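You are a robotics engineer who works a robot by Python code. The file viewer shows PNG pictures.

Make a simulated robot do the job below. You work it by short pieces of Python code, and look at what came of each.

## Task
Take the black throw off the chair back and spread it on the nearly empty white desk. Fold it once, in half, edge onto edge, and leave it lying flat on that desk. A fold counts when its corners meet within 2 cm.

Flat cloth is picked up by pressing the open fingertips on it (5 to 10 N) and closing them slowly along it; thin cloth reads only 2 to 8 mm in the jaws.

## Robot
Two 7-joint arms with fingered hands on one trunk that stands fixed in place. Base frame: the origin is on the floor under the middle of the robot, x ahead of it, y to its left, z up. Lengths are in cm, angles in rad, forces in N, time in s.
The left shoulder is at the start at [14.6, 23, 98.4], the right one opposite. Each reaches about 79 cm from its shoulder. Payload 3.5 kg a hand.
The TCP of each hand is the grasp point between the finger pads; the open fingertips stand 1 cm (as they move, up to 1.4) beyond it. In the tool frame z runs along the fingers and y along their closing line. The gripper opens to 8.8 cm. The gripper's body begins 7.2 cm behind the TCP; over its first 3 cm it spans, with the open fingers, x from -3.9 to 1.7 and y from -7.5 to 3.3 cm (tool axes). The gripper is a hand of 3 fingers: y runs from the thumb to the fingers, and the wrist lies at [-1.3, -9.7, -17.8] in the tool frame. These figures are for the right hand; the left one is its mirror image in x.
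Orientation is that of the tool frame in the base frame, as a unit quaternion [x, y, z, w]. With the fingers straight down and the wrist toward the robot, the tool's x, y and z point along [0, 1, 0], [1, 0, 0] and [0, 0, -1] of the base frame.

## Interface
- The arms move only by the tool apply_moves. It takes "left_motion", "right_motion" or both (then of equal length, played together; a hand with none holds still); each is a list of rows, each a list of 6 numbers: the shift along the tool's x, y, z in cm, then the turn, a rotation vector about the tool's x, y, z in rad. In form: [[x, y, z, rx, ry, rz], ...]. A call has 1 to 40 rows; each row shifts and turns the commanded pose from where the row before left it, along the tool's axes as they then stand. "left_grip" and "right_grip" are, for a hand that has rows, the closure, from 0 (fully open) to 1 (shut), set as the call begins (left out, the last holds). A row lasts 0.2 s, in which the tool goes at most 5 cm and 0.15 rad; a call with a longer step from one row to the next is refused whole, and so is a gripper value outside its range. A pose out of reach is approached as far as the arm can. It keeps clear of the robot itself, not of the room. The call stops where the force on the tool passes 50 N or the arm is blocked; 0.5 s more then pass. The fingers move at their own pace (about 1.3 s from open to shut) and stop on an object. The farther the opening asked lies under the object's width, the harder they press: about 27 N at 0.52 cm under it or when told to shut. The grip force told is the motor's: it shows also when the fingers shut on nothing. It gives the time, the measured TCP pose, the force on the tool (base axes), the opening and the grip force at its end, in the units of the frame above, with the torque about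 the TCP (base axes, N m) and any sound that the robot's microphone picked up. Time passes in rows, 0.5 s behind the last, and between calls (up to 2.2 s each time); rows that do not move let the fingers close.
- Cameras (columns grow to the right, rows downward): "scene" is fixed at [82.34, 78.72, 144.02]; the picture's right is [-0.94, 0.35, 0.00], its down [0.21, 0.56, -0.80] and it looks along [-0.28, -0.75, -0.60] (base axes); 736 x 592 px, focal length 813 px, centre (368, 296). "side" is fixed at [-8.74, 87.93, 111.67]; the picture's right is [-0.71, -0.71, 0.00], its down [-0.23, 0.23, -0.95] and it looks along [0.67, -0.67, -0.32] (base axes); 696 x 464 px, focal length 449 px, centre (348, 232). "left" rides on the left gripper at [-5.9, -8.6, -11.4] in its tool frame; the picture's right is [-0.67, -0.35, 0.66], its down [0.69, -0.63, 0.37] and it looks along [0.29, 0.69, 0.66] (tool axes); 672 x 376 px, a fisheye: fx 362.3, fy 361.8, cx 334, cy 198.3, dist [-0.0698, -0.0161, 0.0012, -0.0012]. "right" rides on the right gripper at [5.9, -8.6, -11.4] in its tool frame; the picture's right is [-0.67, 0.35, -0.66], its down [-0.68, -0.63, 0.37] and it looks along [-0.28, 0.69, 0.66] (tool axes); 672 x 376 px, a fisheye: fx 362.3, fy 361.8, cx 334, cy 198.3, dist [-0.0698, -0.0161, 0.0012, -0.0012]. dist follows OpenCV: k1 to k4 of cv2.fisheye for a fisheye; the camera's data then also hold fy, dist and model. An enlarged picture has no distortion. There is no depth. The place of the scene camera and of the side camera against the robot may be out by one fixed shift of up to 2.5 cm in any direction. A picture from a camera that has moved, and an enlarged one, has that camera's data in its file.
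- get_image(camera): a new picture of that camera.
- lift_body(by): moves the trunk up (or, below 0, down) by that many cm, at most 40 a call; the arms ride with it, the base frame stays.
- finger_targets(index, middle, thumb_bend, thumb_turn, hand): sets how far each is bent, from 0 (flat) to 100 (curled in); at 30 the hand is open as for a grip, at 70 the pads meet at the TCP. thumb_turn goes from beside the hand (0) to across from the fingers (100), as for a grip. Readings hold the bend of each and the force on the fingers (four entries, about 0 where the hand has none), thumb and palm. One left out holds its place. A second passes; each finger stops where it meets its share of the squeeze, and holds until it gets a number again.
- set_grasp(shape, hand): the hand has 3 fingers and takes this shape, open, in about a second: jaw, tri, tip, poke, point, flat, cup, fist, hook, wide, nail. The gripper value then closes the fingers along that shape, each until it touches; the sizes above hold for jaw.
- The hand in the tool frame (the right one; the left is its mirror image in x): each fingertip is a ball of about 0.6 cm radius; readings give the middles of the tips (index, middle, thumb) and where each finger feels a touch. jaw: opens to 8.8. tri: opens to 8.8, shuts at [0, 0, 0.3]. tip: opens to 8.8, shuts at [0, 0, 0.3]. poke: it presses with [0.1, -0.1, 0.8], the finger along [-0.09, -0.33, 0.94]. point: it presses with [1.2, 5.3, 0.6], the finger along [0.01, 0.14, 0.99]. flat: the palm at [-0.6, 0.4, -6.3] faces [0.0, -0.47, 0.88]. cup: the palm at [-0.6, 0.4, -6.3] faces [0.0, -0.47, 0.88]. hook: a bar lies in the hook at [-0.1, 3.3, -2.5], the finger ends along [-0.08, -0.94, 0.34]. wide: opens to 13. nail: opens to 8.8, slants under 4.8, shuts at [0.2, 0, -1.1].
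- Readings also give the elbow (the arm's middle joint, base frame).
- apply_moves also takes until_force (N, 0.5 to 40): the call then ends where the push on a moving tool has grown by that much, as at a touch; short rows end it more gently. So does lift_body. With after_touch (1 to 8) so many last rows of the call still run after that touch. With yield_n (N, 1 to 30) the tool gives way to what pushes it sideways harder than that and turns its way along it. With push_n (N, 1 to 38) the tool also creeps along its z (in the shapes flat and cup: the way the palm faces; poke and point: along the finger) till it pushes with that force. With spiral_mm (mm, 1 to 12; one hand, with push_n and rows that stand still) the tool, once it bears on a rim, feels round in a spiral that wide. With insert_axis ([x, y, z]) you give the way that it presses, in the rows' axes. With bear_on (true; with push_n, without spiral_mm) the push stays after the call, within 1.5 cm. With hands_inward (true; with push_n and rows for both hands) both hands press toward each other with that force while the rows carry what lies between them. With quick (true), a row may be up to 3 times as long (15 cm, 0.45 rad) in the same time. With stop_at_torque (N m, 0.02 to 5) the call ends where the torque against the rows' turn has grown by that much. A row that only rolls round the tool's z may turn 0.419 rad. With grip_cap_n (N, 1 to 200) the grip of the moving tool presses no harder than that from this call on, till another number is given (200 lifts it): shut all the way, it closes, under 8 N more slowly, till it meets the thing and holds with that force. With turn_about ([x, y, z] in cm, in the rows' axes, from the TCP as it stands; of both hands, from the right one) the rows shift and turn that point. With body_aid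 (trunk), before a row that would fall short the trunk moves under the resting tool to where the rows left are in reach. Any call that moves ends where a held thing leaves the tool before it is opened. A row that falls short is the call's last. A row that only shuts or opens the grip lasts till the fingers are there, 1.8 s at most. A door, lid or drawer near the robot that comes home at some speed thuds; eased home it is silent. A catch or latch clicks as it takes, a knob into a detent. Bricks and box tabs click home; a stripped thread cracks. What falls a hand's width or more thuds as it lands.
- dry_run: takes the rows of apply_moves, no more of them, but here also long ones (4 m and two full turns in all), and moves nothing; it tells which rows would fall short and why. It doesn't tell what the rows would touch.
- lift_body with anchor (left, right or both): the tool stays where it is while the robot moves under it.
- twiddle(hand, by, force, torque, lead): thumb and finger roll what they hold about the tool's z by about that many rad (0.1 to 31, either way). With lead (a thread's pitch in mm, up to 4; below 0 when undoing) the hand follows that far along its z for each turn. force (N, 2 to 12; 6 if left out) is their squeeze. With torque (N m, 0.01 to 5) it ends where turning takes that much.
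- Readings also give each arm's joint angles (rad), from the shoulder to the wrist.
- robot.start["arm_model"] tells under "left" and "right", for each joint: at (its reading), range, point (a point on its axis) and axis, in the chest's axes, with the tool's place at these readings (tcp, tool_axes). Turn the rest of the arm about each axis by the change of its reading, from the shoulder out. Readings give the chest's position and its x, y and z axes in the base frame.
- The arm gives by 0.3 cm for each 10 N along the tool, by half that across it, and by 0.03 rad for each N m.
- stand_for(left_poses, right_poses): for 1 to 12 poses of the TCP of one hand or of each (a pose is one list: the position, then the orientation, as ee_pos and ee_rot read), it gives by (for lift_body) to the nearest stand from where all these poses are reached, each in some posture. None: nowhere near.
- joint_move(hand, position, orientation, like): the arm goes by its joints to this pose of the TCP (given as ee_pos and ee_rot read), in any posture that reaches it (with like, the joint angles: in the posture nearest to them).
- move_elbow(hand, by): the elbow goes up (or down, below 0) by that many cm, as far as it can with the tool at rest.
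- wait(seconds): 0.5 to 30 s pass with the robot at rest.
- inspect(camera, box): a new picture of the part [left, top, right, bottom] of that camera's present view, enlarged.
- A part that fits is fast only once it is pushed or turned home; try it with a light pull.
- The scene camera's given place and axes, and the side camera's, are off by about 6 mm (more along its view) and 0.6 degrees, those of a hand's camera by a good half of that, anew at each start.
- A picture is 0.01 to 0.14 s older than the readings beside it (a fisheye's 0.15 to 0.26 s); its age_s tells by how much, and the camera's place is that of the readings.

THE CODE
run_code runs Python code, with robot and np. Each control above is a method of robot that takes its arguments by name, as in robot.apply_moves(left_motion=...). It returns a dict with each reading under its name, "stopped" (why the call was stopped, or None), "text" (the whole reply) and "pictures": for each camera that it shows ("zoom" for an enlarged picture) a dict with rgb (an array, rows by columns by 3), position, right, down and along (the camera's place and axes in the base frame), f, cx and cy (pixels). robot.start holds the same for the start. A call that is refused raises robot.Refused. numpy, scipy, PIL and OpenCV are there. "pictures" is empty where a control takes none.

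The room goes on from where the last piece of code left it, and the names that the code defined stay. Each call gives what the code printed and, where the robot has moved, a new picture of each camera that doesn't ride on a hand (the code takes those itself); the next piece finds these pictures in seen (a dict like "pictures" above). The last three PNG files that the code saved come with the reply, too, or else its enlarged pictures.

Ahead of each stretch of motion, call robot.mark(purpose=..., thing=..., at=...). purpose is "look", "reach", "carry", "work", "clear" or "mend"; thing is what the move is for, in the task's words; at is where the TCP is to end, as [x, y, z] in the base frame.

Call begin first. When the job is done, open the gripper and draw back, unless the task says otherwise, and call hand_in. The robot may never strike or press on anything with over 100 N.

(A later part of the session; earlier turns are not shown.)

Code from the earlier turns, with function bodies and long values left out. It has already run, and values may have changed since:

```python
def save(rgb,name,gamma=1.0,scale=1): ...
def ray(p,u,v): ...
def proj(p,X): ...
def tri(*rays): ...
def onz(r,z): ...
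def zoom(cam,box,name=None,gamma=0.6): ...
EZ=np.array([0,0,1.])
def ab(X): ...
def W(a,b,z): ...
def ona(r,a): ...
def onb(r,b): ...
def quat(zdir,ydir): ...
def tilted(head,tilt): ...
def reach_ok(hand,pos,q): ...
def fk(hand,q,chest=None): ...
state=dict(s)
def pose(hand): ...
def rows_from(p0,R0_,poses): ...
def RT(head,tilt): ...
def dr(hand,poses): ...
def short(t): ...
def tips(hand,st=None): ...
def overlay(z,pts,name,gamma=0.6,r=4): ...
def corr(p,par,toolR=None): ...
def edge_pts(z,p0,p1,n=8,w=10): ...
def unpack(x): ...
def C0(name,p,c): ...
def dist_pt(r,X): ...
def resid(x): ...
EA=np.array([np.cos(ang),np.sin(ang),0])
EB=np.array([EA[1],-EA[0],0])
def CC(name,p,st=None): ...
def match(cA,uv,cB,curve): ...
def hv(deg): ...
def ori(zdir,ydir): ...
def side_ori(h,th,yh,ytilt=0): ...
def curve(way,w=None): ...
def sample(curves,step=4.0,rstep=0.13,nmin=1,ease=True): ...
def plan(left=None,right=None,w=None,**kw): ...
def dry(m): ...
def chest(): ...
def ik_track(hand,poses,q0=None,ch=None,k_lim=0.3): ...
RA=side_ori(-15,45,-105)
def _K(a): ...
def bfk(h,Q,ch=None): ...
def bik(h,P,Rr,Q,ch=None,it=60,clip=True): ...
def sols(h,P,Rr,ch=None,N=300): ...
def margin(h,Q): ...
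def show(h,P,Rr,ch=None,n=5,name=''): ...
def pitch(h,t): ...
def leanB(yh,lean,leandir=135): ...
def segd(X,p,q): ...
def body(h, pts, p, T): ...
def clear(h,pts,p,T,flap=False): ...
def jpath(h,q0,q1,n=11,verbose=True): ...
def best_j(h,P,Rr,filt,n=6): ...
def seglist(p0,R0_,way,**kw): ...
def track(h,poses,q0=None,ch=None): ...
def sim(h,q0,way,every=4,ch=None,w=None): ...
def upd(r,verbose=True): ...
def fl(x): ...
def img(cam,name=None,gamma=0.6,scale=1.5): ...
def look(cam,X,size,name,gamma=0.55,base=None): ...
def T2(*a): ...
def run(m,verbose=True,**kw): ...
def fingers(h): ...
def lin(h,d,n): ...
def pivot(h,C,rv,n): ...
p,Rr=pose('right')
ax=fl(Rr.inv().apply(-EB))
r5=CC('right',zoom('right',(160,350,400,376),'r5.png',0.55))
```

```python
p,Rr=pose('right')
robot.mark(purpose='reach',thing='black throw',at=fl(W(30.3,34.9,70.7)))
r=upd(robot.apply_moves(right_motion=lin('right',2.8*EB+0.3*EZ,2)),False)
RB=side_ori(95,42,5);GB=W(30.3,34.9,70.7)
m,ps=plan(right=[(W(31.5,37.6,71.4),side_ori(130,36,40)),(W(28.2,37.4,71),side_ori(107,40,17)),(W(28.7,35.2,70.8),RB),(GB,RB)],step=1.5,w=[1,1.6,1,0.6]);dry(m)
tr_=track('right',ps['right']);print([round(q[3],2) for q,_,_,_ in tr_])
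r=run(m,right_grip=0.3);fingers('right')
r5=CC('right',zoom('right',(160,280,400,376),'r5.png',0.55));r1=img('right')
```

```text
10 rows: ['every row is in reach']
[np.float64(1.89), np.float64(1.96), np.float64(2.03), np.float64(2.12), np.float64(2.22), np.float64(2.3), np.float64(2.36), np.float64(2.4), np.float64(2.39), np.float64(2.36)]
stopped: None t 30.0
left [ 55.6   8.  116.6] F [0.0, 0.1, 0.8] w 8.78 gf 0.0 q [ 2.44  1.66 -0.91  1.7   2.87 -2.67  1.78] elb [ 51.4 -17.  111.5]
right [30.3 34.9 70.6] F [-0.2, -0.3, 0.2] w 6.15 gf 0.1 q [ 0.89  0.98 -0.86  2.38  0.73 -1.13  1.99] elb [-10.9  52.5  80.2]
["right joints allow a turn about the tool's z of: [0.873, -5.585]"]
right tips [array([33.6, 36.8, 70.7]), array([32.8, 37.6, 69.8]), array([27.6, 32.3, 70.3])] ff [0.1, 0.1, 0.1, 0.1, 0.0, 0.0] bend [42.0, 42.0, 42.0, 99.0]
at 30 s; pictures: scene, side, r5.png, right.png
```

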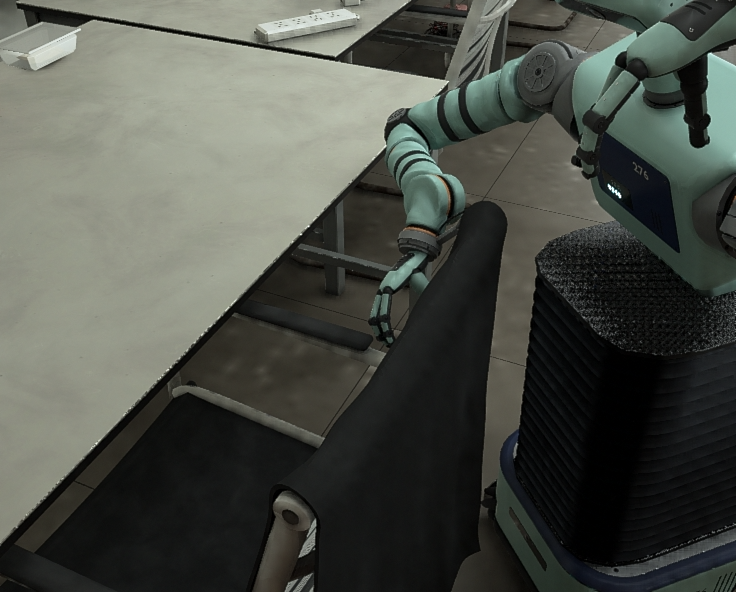

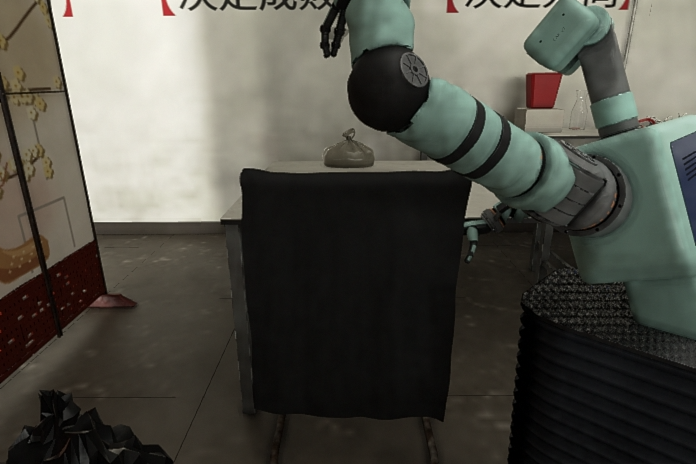

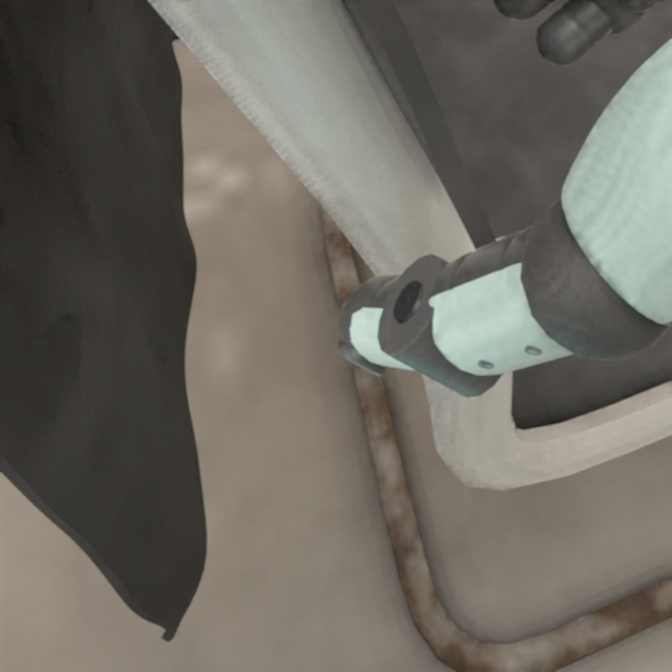

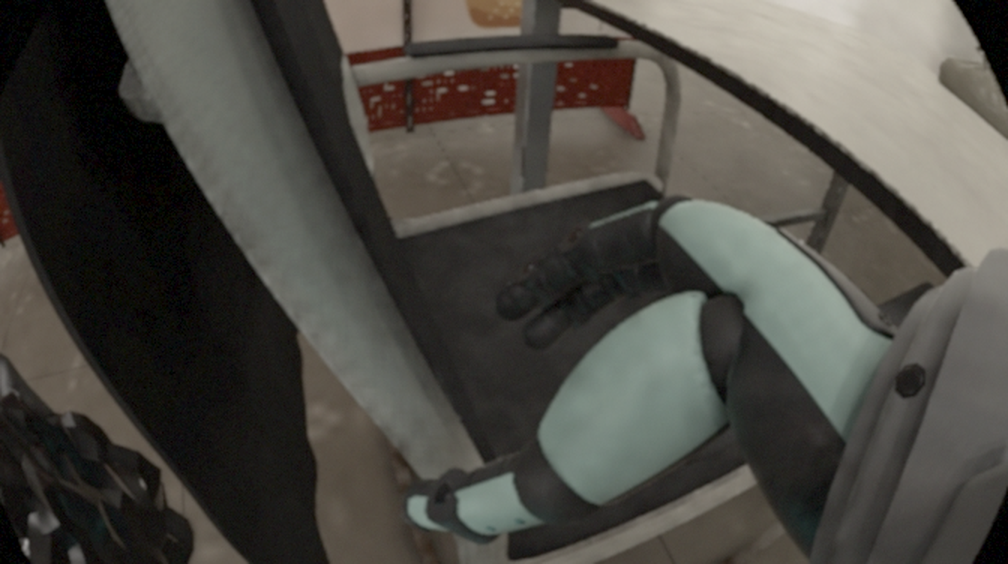

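```python
print(ab(r5['position']),r5['f'])
for q in [(360,0),(392,0),(425,130),(448,120),(475,245),(497,238),(345,0),(400,100)]:
    o,d=ray(r5,*q);print(q,[ab(ona((o,d),t)) for t in (28.5,29.3,30,30.7,31.4)])
sd=look('side',W(30,34,71),70,'sd.png',0.45)
r6=CC('right',zoom('right',(215,150,345,330),'r6.png',0.45))
print([proj(sd,W(a,34.5,70)).round(0) for a in (28,29,30,31,32)],proj(sd,tips('right')[2]))
```

```text
[21.7 31.7 83.1] 825.5
(360, 0) [array([28.5, 32.7, 76.5]), array([29.3, 32.8, 75.8]), array([30. , 32.9, 75.1]), array([30.7, 33. , 74.4]), array([31.4, 33.1, 73.7])]
(392, 0) [array([28.5, 33.1, 76.4]), array([29.3, 33.2, 75.7]), array([30. , 33.4, 75. ]), array([30.7, 33.5, 74.3]), array([31.4, 33.6, 73.6])]
(425, 130) [array([28.5, 33.4, 73.8]), array([29.3, 33.6, 72.8]), array([30. , 33.8, 71.8]), array([30.7, 34. , 70.8]), array([31.4, 34.1, 69.9])]
(448, 120) [array([28.5, 33.7, 73.9]), array([29.3, 34. , 72.9]), array([30. , 34.2, 71.9]), array([30.7, 34.4, 71. ]), array([31.4, 34.6, 70. ])]
(475, 245) [array([28.5, 34.2, 70.3]), array([29.3, 34.5, 68.8]), array([30. , 34.8, 67.5]), array([30.7, 35. , 66.2]), array([31.4, 35.3, 64.8])]
(497, 238) [array([28.5, 34.6, 70.3]), array([29.3, 34.9, 68.8]), array([30. , 35.2, 67.5]), array([30.7, 35.5, 66.2]), array([31.4, 35.9, 64.9])]
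(345, 0) [array([28.5, 32.5, 76.6]), array([29.3, 32.6, 75.8]), array([30. , 32.7, 75.1]), array([30.7, 32.8, 74.5]), array([31.4, 32.9, 73.8])]
(400, 100) [array([28.5, 33.1, 74.6]), array([29.3, 33.2, 73.6]), array([30. , 33.4, 72.7]), array([30.7, 33.5, 71.9]), array([31.4, 33.7, 71. ])]
[array([423., 264.]), array([383., 265.]), array([344., 265.]), array([304., 265.]), array([264., 265.])] [462.185 284.932]
at 30 s; pictures: sd.png, r6.png
```

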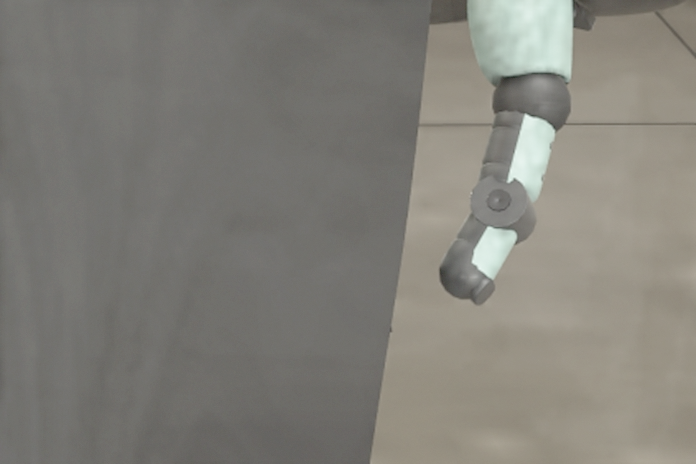

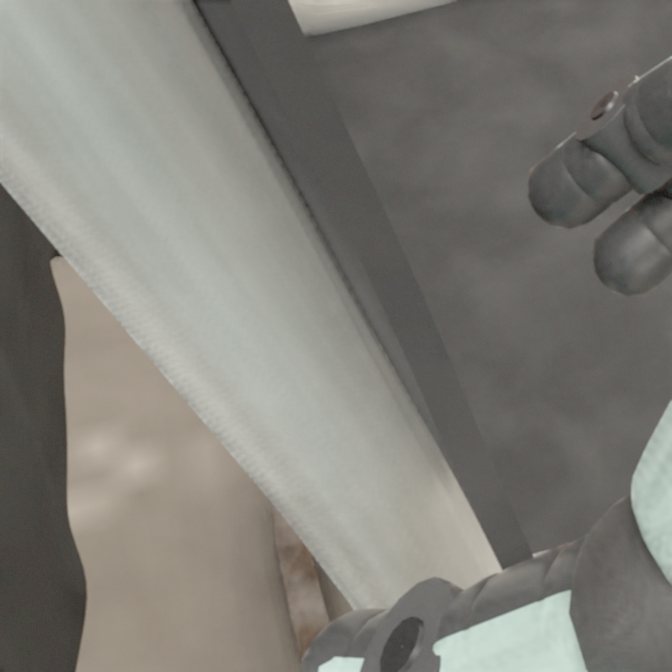

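```python
p,Rr=pose('right');off=p-tips('right')[2]
way=[(W(a,b,70.2)+off,Rr) for a,b in ((29.8,32.5),(30.3,33.4),(31.0,34.1),(31.7,34.6))]
m,ps=plan(right=way,step=0.7,ease=False);dry(m)
r=run(m,until_force=5);fingers('right')
r6=CC('right',zoom('right',(200,200,370,376),'r6.png',0.45));sd=look('side',W(30,34,71),70,'sd.png',0.45)
```

```text
10 rows: ['every row is in reach']
stopped: None t 32.6
left [ 55.6   8.  116.6] F [-1.2, 0.1, -0.6] w 8.78 gf 0.2 q [ 2.44  1.66 -0.91  1.7   2.87 -2.67  1.78] elb [ 51.4 -17.  111.5]
right [34.4 37.1 70.6] F [0.3, -0.2, -0.5] w 6.15 gf 0.0 q [ 1.    0.93 -0.88  2.22  0.8  -1.06  1.92] elb [-7.6 53.1 80.7]
["right joints allow a turn about the tool's z of: [0.873, -5.76]"]
right tips [array([37.7, 39. , 70.7]), array([36.9, 39.8, 69.8]), array([31.7, 34.5, 70.3])] ff [0.0, 0.1, 0.0, 0.0, 0.0, 0.1] bend [42.0, 42.0, 42.0, 99.0]
at 33 s; pictures: scene, side, r6.png, sd.png
```

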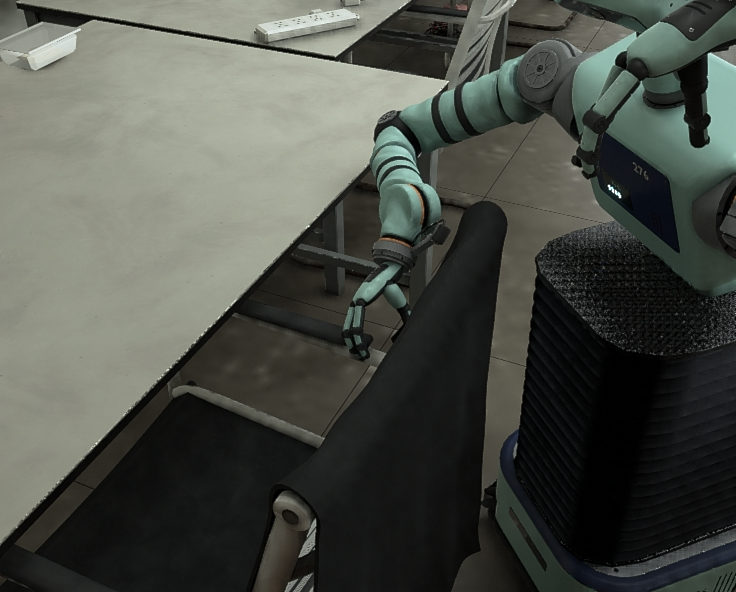

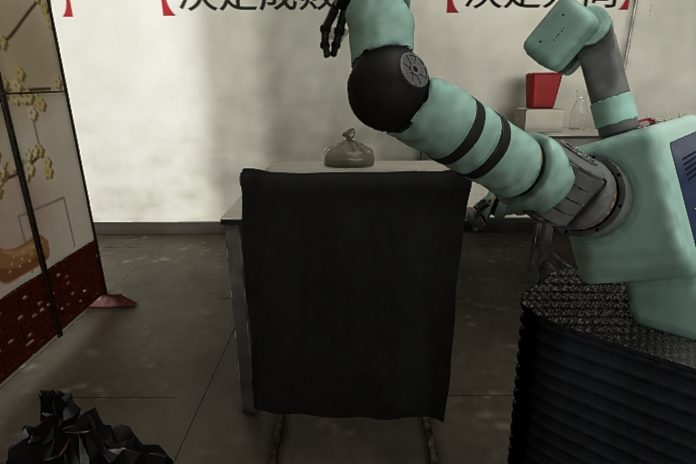

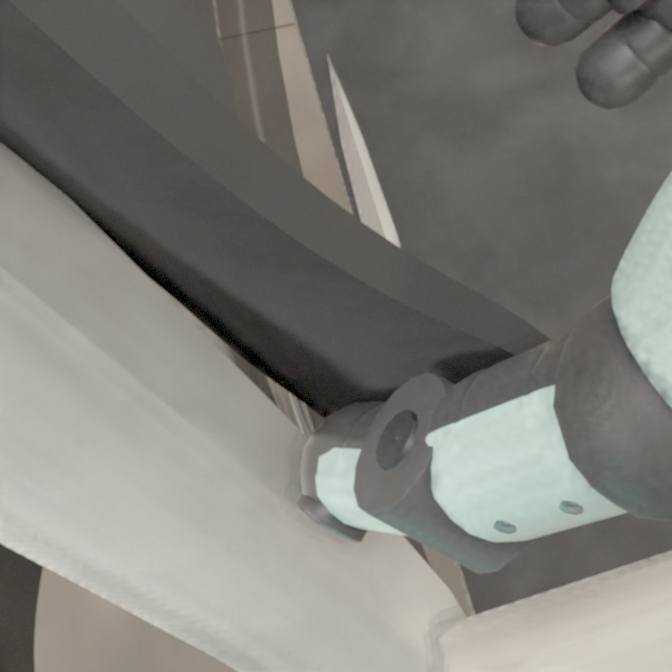

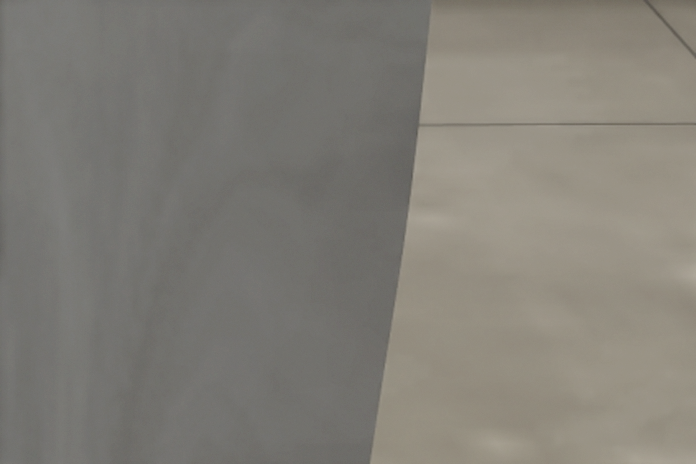

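```python
p,Rr=pose('right');d=-1.9*Rr.apply([0,1,0])+0.5*EZ
r=upd(robot.apply_moves(right_motion=lin('right',d,4)+[[0]*6]*2,right_grip=1.0));fingers('right');print(state['right_fingertips'])
r6=CC('right',zoom('right',(200,200,370,376),'r6.png',0.45));r1=img('right')
```

```text
stopped: None t 34.2
left [ 55.6   8.  116.7] F [-0.3, -0.3, -0.9] w 8.78 gf 0.1 q [ 2.44  1.66 -0.91  1.7   2.87 -2.67  1.78] elb [ 51.2 -17.  111.4]
right [32.9 35.9 71.2] F [-0.1, 0.6, 0.5] w 2.26 gf 0.2 q [ 0.97  0.94 -0.87  2.29  0.78 -1.11  1.97] elb [-8.2 53.2 80.6]
["right joints allow a turn about the tool's z of: [0.873, -5.76]"]
right tips [array([34.4, 36.5, 71.3]), array([33.8, 37.3, 70.3]), array([31.3, 34.5, 71. ])] ff [0.0, 0.0, 0.1, 0.0, 0.0, 0.0] bend [62.0, 61.0, 58.0, 100.0]
[[0.48, 1.52, 0.25], [-0.96, 1.56, 0.36], [-0.03, -2.1, 0.26]]
at 35 s; pictures: scene, side, r6.png, right.png
```

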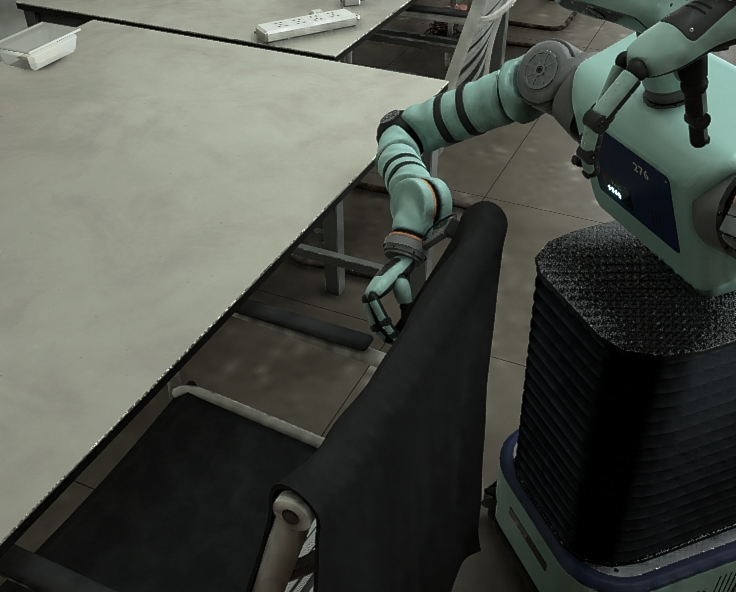

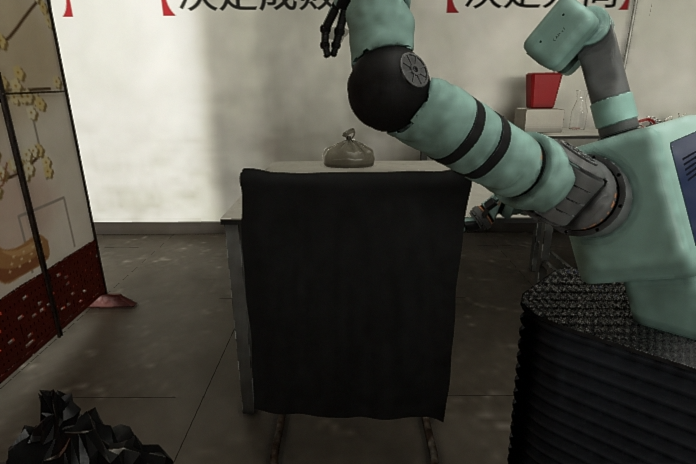

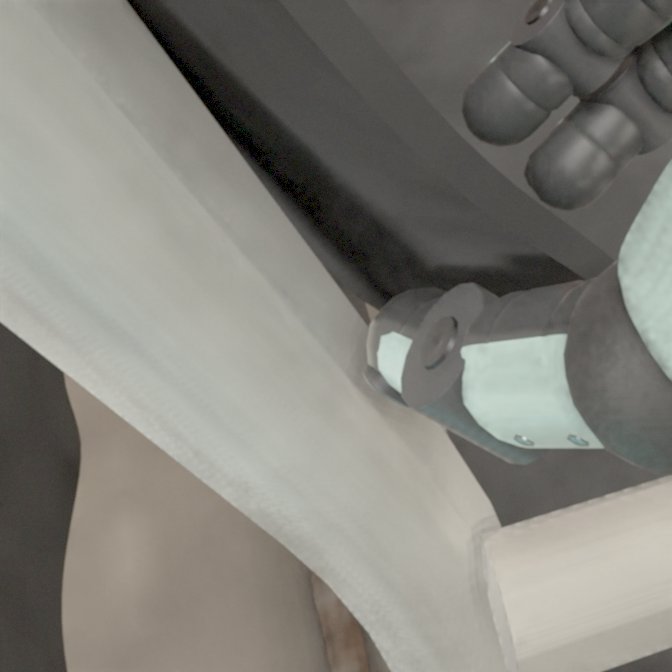

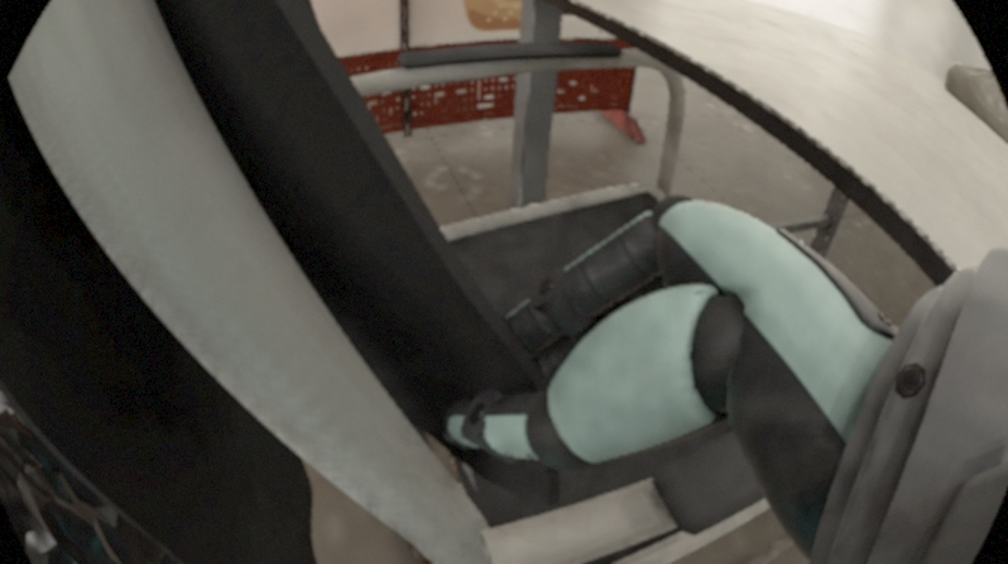

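```python
r6=CC('right',zoom('right',(200,200,370,376),'r6.png',0.45))
za=CC('side',zoom('side',(390,360,500,435),'za.png',0.5))
z8=CC('scene',zoom('scene',(400,420,560,592),'z8.png',0.45))
for P1,R1 in ((np.array([38,45,90.]),side_ori(0,0,-25)),(np.array([39,45,86.]),side_ori(0,0,-30))):
    m,ps=plan(left=[(P1,R1)]);dry(m)
    q1=track('left',ps['left'])[-1][0]
    for qq in ([1.05,1.44,-1.89,1.88,0.54,0.33,-0.7],[0.4,1.35,-1.0,1.87,1.6,-0.3,-1.6],[0.25,1.35,-0.84,1.87,2.28,-0.44,-2.25]):
        Q,_,e,_=bik('left',np.array([35,28,47.]),side_ori(-15,32,-105),np.array([qq]))
        print(q1.round(2),Q.round(2),np.round(jpath('left',q1,Q[0],15,False),1))
```

```text
9 rows: ['every row is in reach']
[ 2.11  2.54 -1.56  2.17  2.45 -1.32 -0.02] [[ 0.83  1.39 -1.65  1.86  0.65  0.31 -0.93]] [16.3  0.  19.9 12.6 50.6]
[ 2.11  2.54 -1.56  2.17  2.45 -1.32 -0.02] [[ 0.16  1.22 -0.72  1.84  2.21 -0.42 -2.35]] [10.4  0.  16.4 10.6 48.2]
[ 2.11  2.54 -1.56  2.17  2.45 -1.32 -0.02] [[ 0.19  1.24 -0.77  1.84  2.26 -0.39 -2.4 ]] [10.3  0.  16.4 10.7 48.2]
10 rows: ['every row is in reach']
[ 2.07  2.5  -1.69  2.16  2.41 -1.18 -0.22] [[ 0.83  1.39 -1.65  1.86  0.65  0.31 -0.93]] [14.7  0.  20.9 13.3 51.9]
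[ 2.07  2.5  -1.69  2.16  2.41 -1.18 -0.22] [[ 0.16  1.22 -0.72  1.84  2.21 -0.42 -2.35]] [ 9.   0.  18.2 11.4 49.3]
[ 2.07  2.5  -1.69  2.16  2.41 -1.18 -0.22] [[ 0.19  1.24 -0.77  1.84  2.26 -0.39 -2.4 ]] [ 8.9  0.  18.5 11.5 49.4]
at 36 s; pictures: scene, side, r6.png, za.png, z8.png
```

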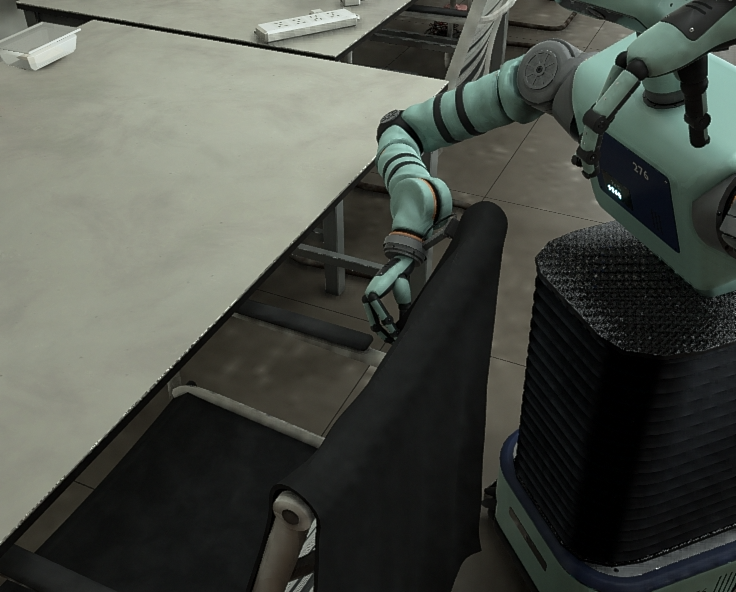

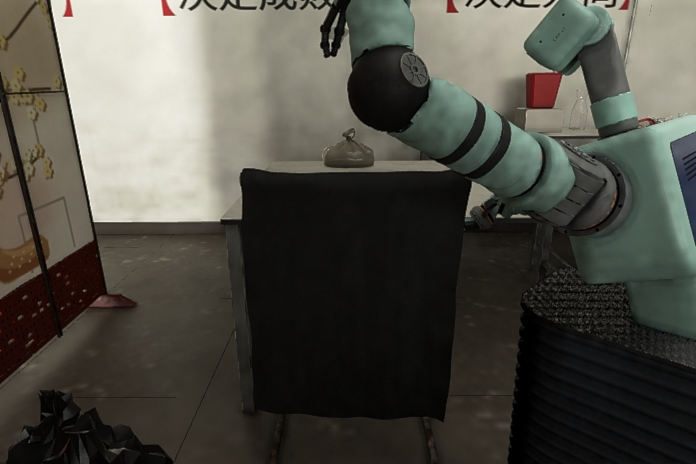

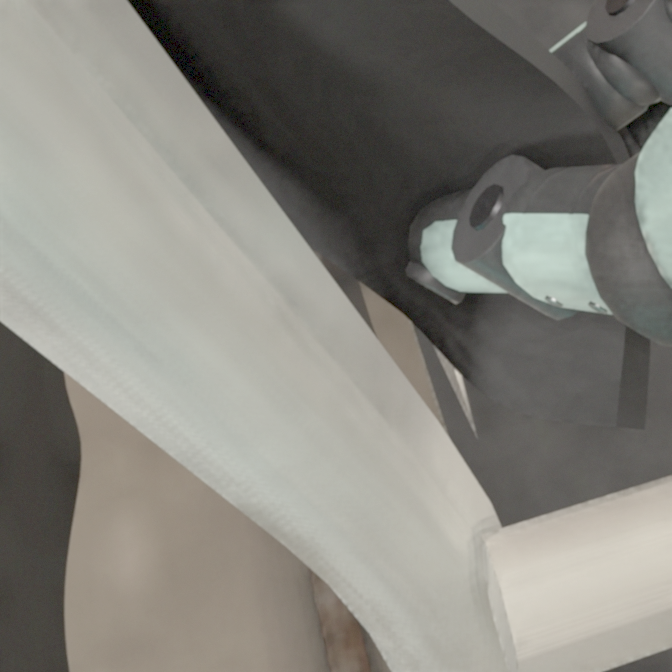

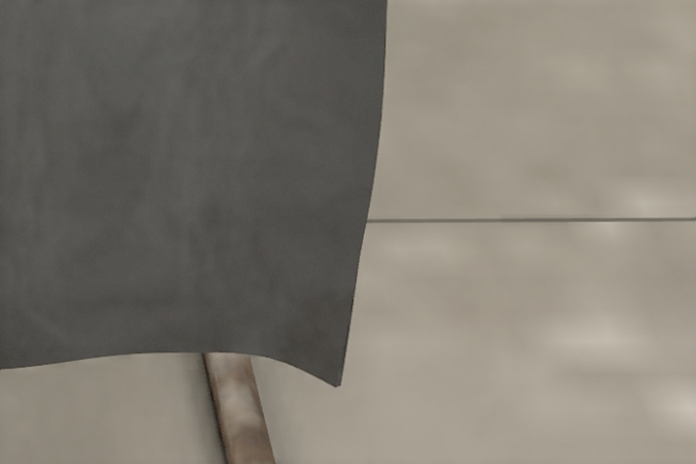

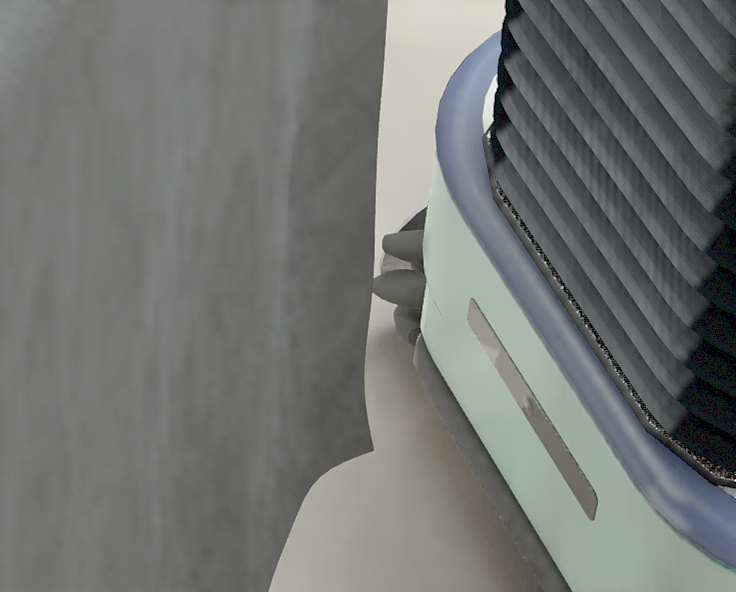

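```python
print(T2(ray(za,340,386),ray(z8,374,450)))
GA=W(34.6,22.9,34.8);PA=GA-7*RA.apply([0,0,1])
robot.mark(purpose='reach',thing='black throw',at=fl(GA))
m,ps=plan(left=[(np.array([39,45,86.]),side_ori(0,0,-30))],step=4.6)
r=run(m)
P2=np.array([35,28,47.]);R2=side_ori(-15,32,-105)
Q,_,e,_=bik('left',P2,R2,np.array([[0.83,1.39,-1.65,1.86,0.65,0.31,-0.93]]))
chk=jpath('left',state['left_joint angles'],Q[0],15,False);print(np.round(chk,1))
if r['stopped'] is None and chk[0]<18.5 and min(chk[2:])>8:
    r=upd(robot.joint_move(hand='left',position=fl(P2),orientation=fl(R2.as_quat()),like=fl(Q[0])))
    l1=img('left')
```

```text
(array([33.1, 20.8, 32.5]), [0.1, 0.1])
stopped: None t 39.0
left [59.1 -4.3 86.2] F [-0.1, 0.1, 0.3] w 8.78 gf 0.1 q [ 2.23  2.54 -1.75  2.17  2.39 -1.3  -0.13] elb [ 37.  -34.1 100.2]
right [32.9 35.9 71.2] F [0.6, -1.4, 0.0] w 0.0 gf 27.5 q [ 0.97  0.94 -0.87  2.29  0.78 -1.11  1.96] elb [-8.2 53.2 80.6]
["left joints allow a turn about the tool's z of: [0.873, -0.175]"]
[15.6  0.  21.2 13.1 51.5]
stopped: None t 41.4
left [44.5  5.1 47. ] F [0.6, -0.4, -1.5] w 8.79 gf 0.0 q [ 0.81  1.4  -1.63  1.87  0.66  0.31 -0.95] elb [ 52.9 -19.9  88.3]
right [32.9 35.9 71.2] F [0.2, 0.4, 0.3] w 0.0 gf 27.0 q [ 0.96  0.94 -0.87  2.29  0.78 -1.1   1.96] elb [-8.  52.6 80.7]
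at 41 s; pictures: scene, side, left.png
```

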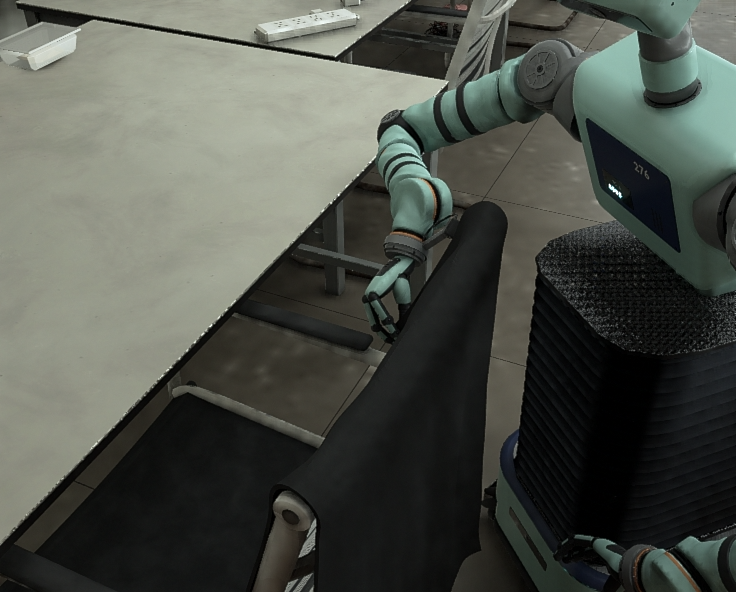

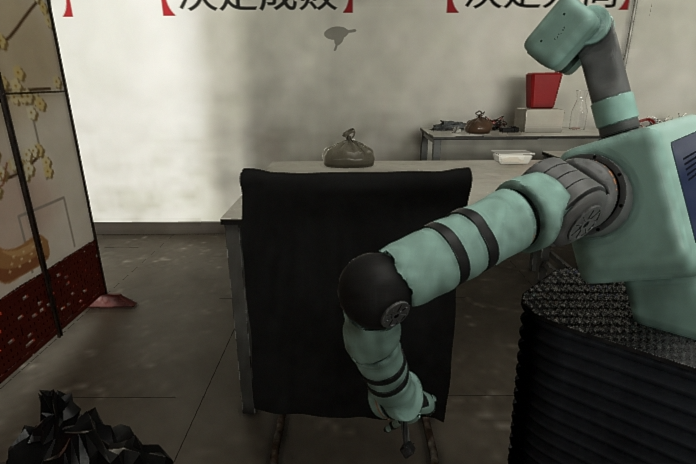

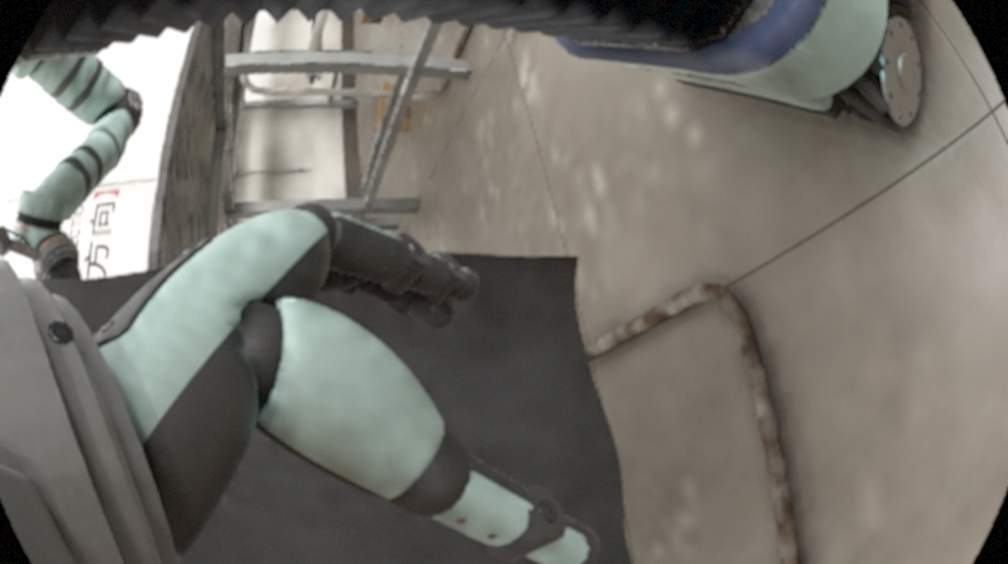

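```python
print(T2(ray(za,340,386),ray(z8,374,450),ray(l1,577/1.5,258/1.5)),proj(l1,W(33.1,20.8,32.5))*1.5)
GA=W(34.7,22.7,35.0);PA=GA-6*RA.apply([0,0,1])
m,ps=plan(left=[(PA+np.array([0,7,2.]),side_ori(-15,40,-105)),(PA,RA),(GA,RA)],step=3,w=[1,0.8,0.9]);dry(m)
tr_=track('left',ps['left']);print([(q.round(2),pts[5].round(0)) for q,pts,_,_ in tr_][-4:])
print([ (P+Rr.apply([-5.9,-8.6,-11.4])).round(0) for P,Rr in ps['left']])
```

```text
(array([33.1, 20.8, 32.4]), [0.15, 0.06, 0.1]) [575.016 256.602]
12 rows: ['every row is in reach']
[(array([ 0.45,  0.69, -1.11,  1.51,  0.69,  0.03, -1.34]), array([28., 21., 51.])), (array([ 0.51,  0.66, -1.16,  1.43,  0.7 ,  0.08, -1.33]), array([29., 21., 50.])), (array([ 0.57,  0.64, -1.23,  1.35,  0.7 ,  0.13, -1.3 ]), array([31., 21., 49.])), (array([ 0.63,  0.62, -1.29,  1.27,  0.7 ,  0.19, -1.28]), array([32., 21., 48.]))]
[array([27., 37., 52.]), array([27., 35., 50.]), array([27., 32., 49.]), array([27., 30., 47.]), array([27., 27., 46.]), array([27., 24., 45.]), array([27., 22., 44.]), array([27., 21., 43.]), array([28., 20., 42.]), array([29., 20., 41.]), array([30., 20., 40.]), array([31., 20., 39.])]
at 41 s; pictures: scene, side
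```

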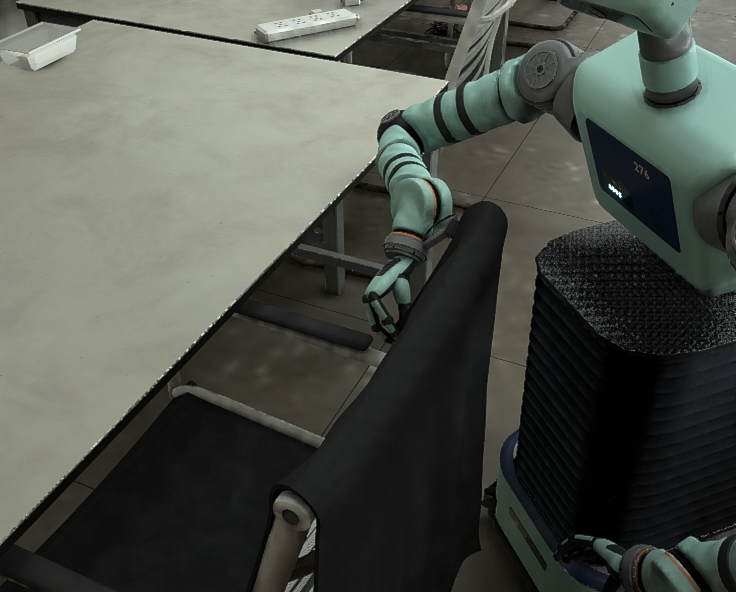

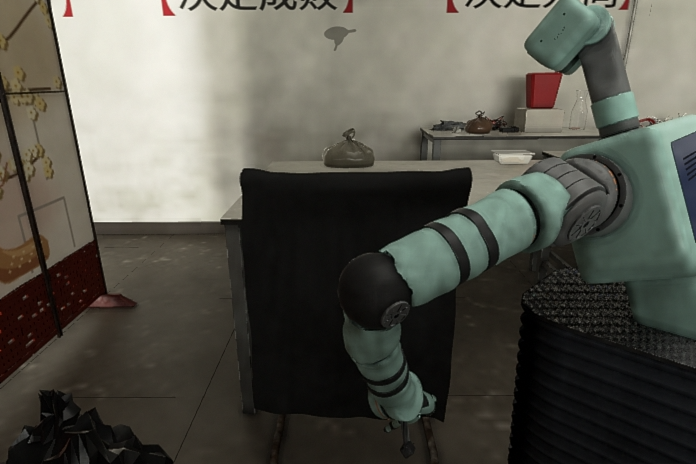

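```python
GA=W(35.1,22.7,35.3);PA=GA-6.5*RA.apply([0,0,1])
m,ps=plan(left=[(PA+np.array([0,7,2.]),side_ori(-15,40,-105)),(PA,RA),(GA,RA)],step=3,w=[1,0.8,0.9])
r=run(m);fingers('left')
l1=img('left');z8=CC('scene',zoom('scene',(400,450,560,592),'z8.png',0.45))
```

```text
stopped: None t 44.7
left [35.2 22.4 35.2] F [0.4, -0.4, 0.3] w 8.79 gf 0.0 q [ 0.6   0.64 -1.25  1.3   0.6   0.17 -1.19] elb [ 42.  -11.6  69.8]
right [32.8 36.  71.2] F [-0.2, -0.7, 0.3] w 0.0 gf 27.4 q [ 0.96  0.94 -0.87  2.29  0.78 -1.11  1.96] elb [-8.  52.6 80.7]
["left joints allow a turn about the tool's z of: [3.491, -1.396]"]
left tips [array([30.8, 24.6, 34.7]), array([31.3, 25.6, 35.6]), array([39.6, 20. , 35.1])] ff [0.0, 0.0, 0.0, 0.1, 0.0, 0.1] bend [30.0, 30.0, 30.0, 97.0]
at 45 s; pictures: scene, side, left.png, z8.png
```

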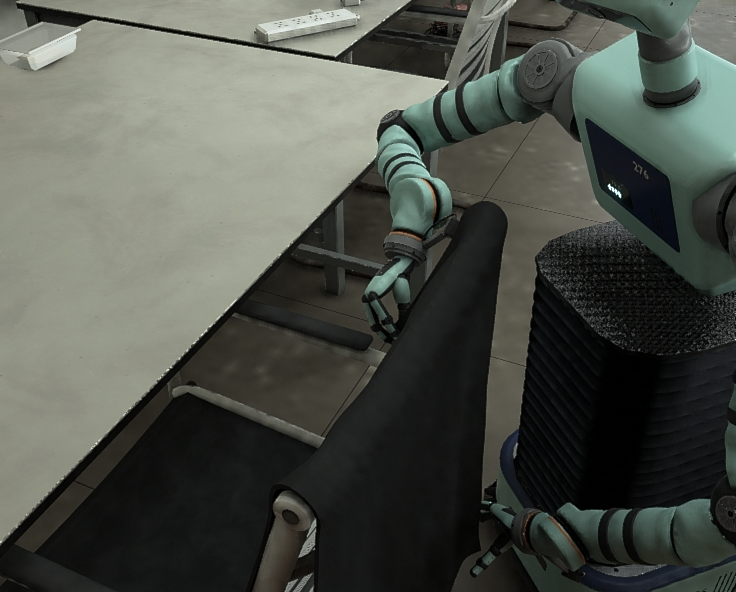

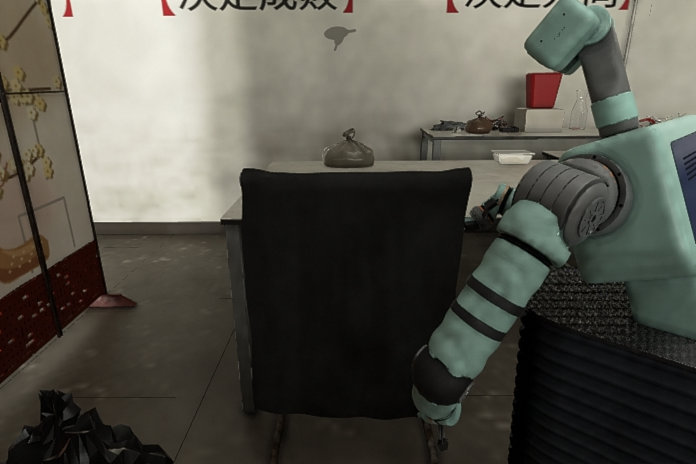

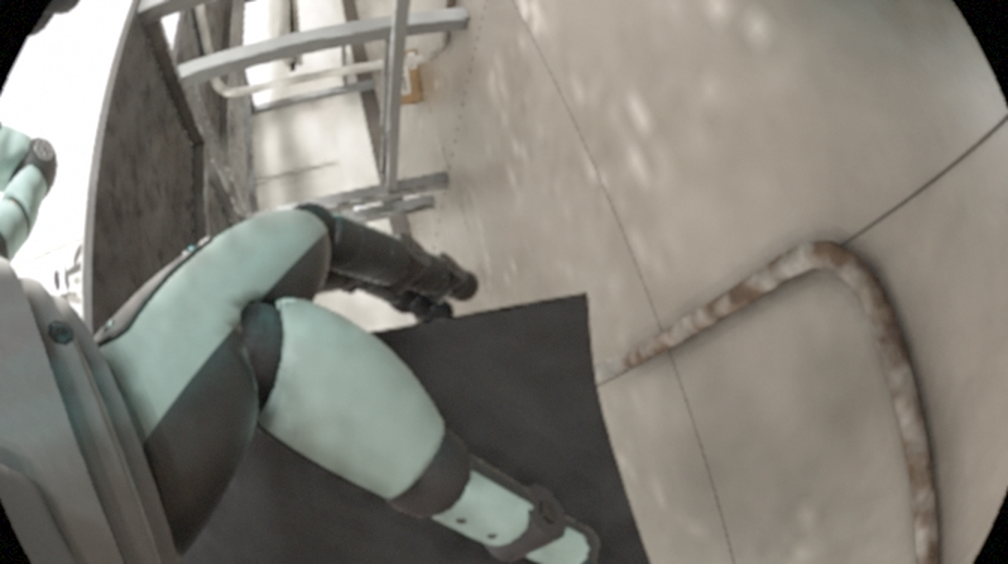

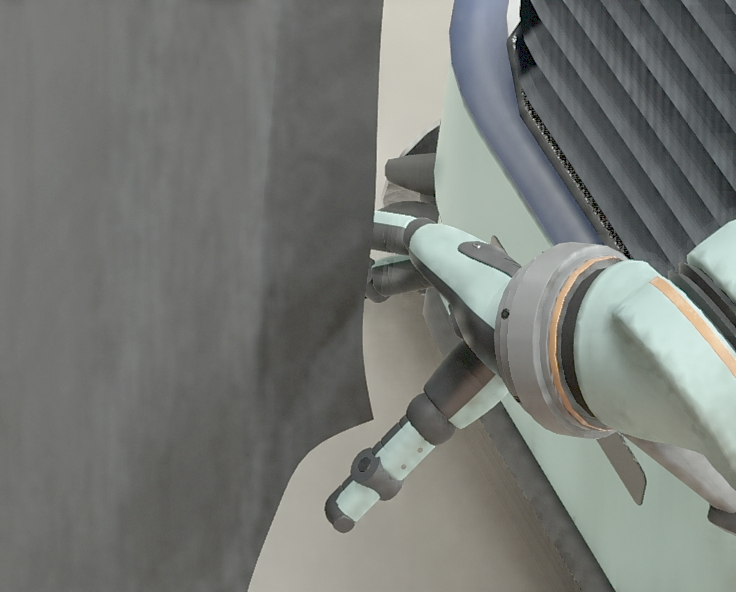

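```python
r=upd(robot.apply_moves(left_motion=[[0]*6],left_grip=1.0));fingers('left')
l1=img('left');z8=CC('scene',zoom('scene',(400,450,560,592),'z8.png',0.45))
```

```text
stopped: None t 48.2
left [35.1 22.4 35.2] F [0.5, -0.8, -0.1] w 0.02 gf 27.2 q [ 0.6   0.64 -1.25  1.3   0.6   0.17 -1.2 ] elb [ 42.4 -11.4  70.1]
right [32.8 36.  71.2] F [0.5, 0.3, 1.1] w 0.0 gf 27.4 q [ 0.96  0.94 -0.87  2.29  0.78 -1.11  1.96] elb [-8.  52.6 80.7]
["left joints allow a turn about the tool's z of: [3.491, -1.396]"]
left tips [array([34.8, 22.5, 34.6]), array([35.4, 23.3, 35.5]), array([36.3, 22.1, 35. ])] ff [0.0, 0.0, 0.1, 0.0, 0.0, 0.1] bend [70.0, 70.0, 70.0, 100.0]
at 49 s; pictures: scene, side, left.png, z8.png
```

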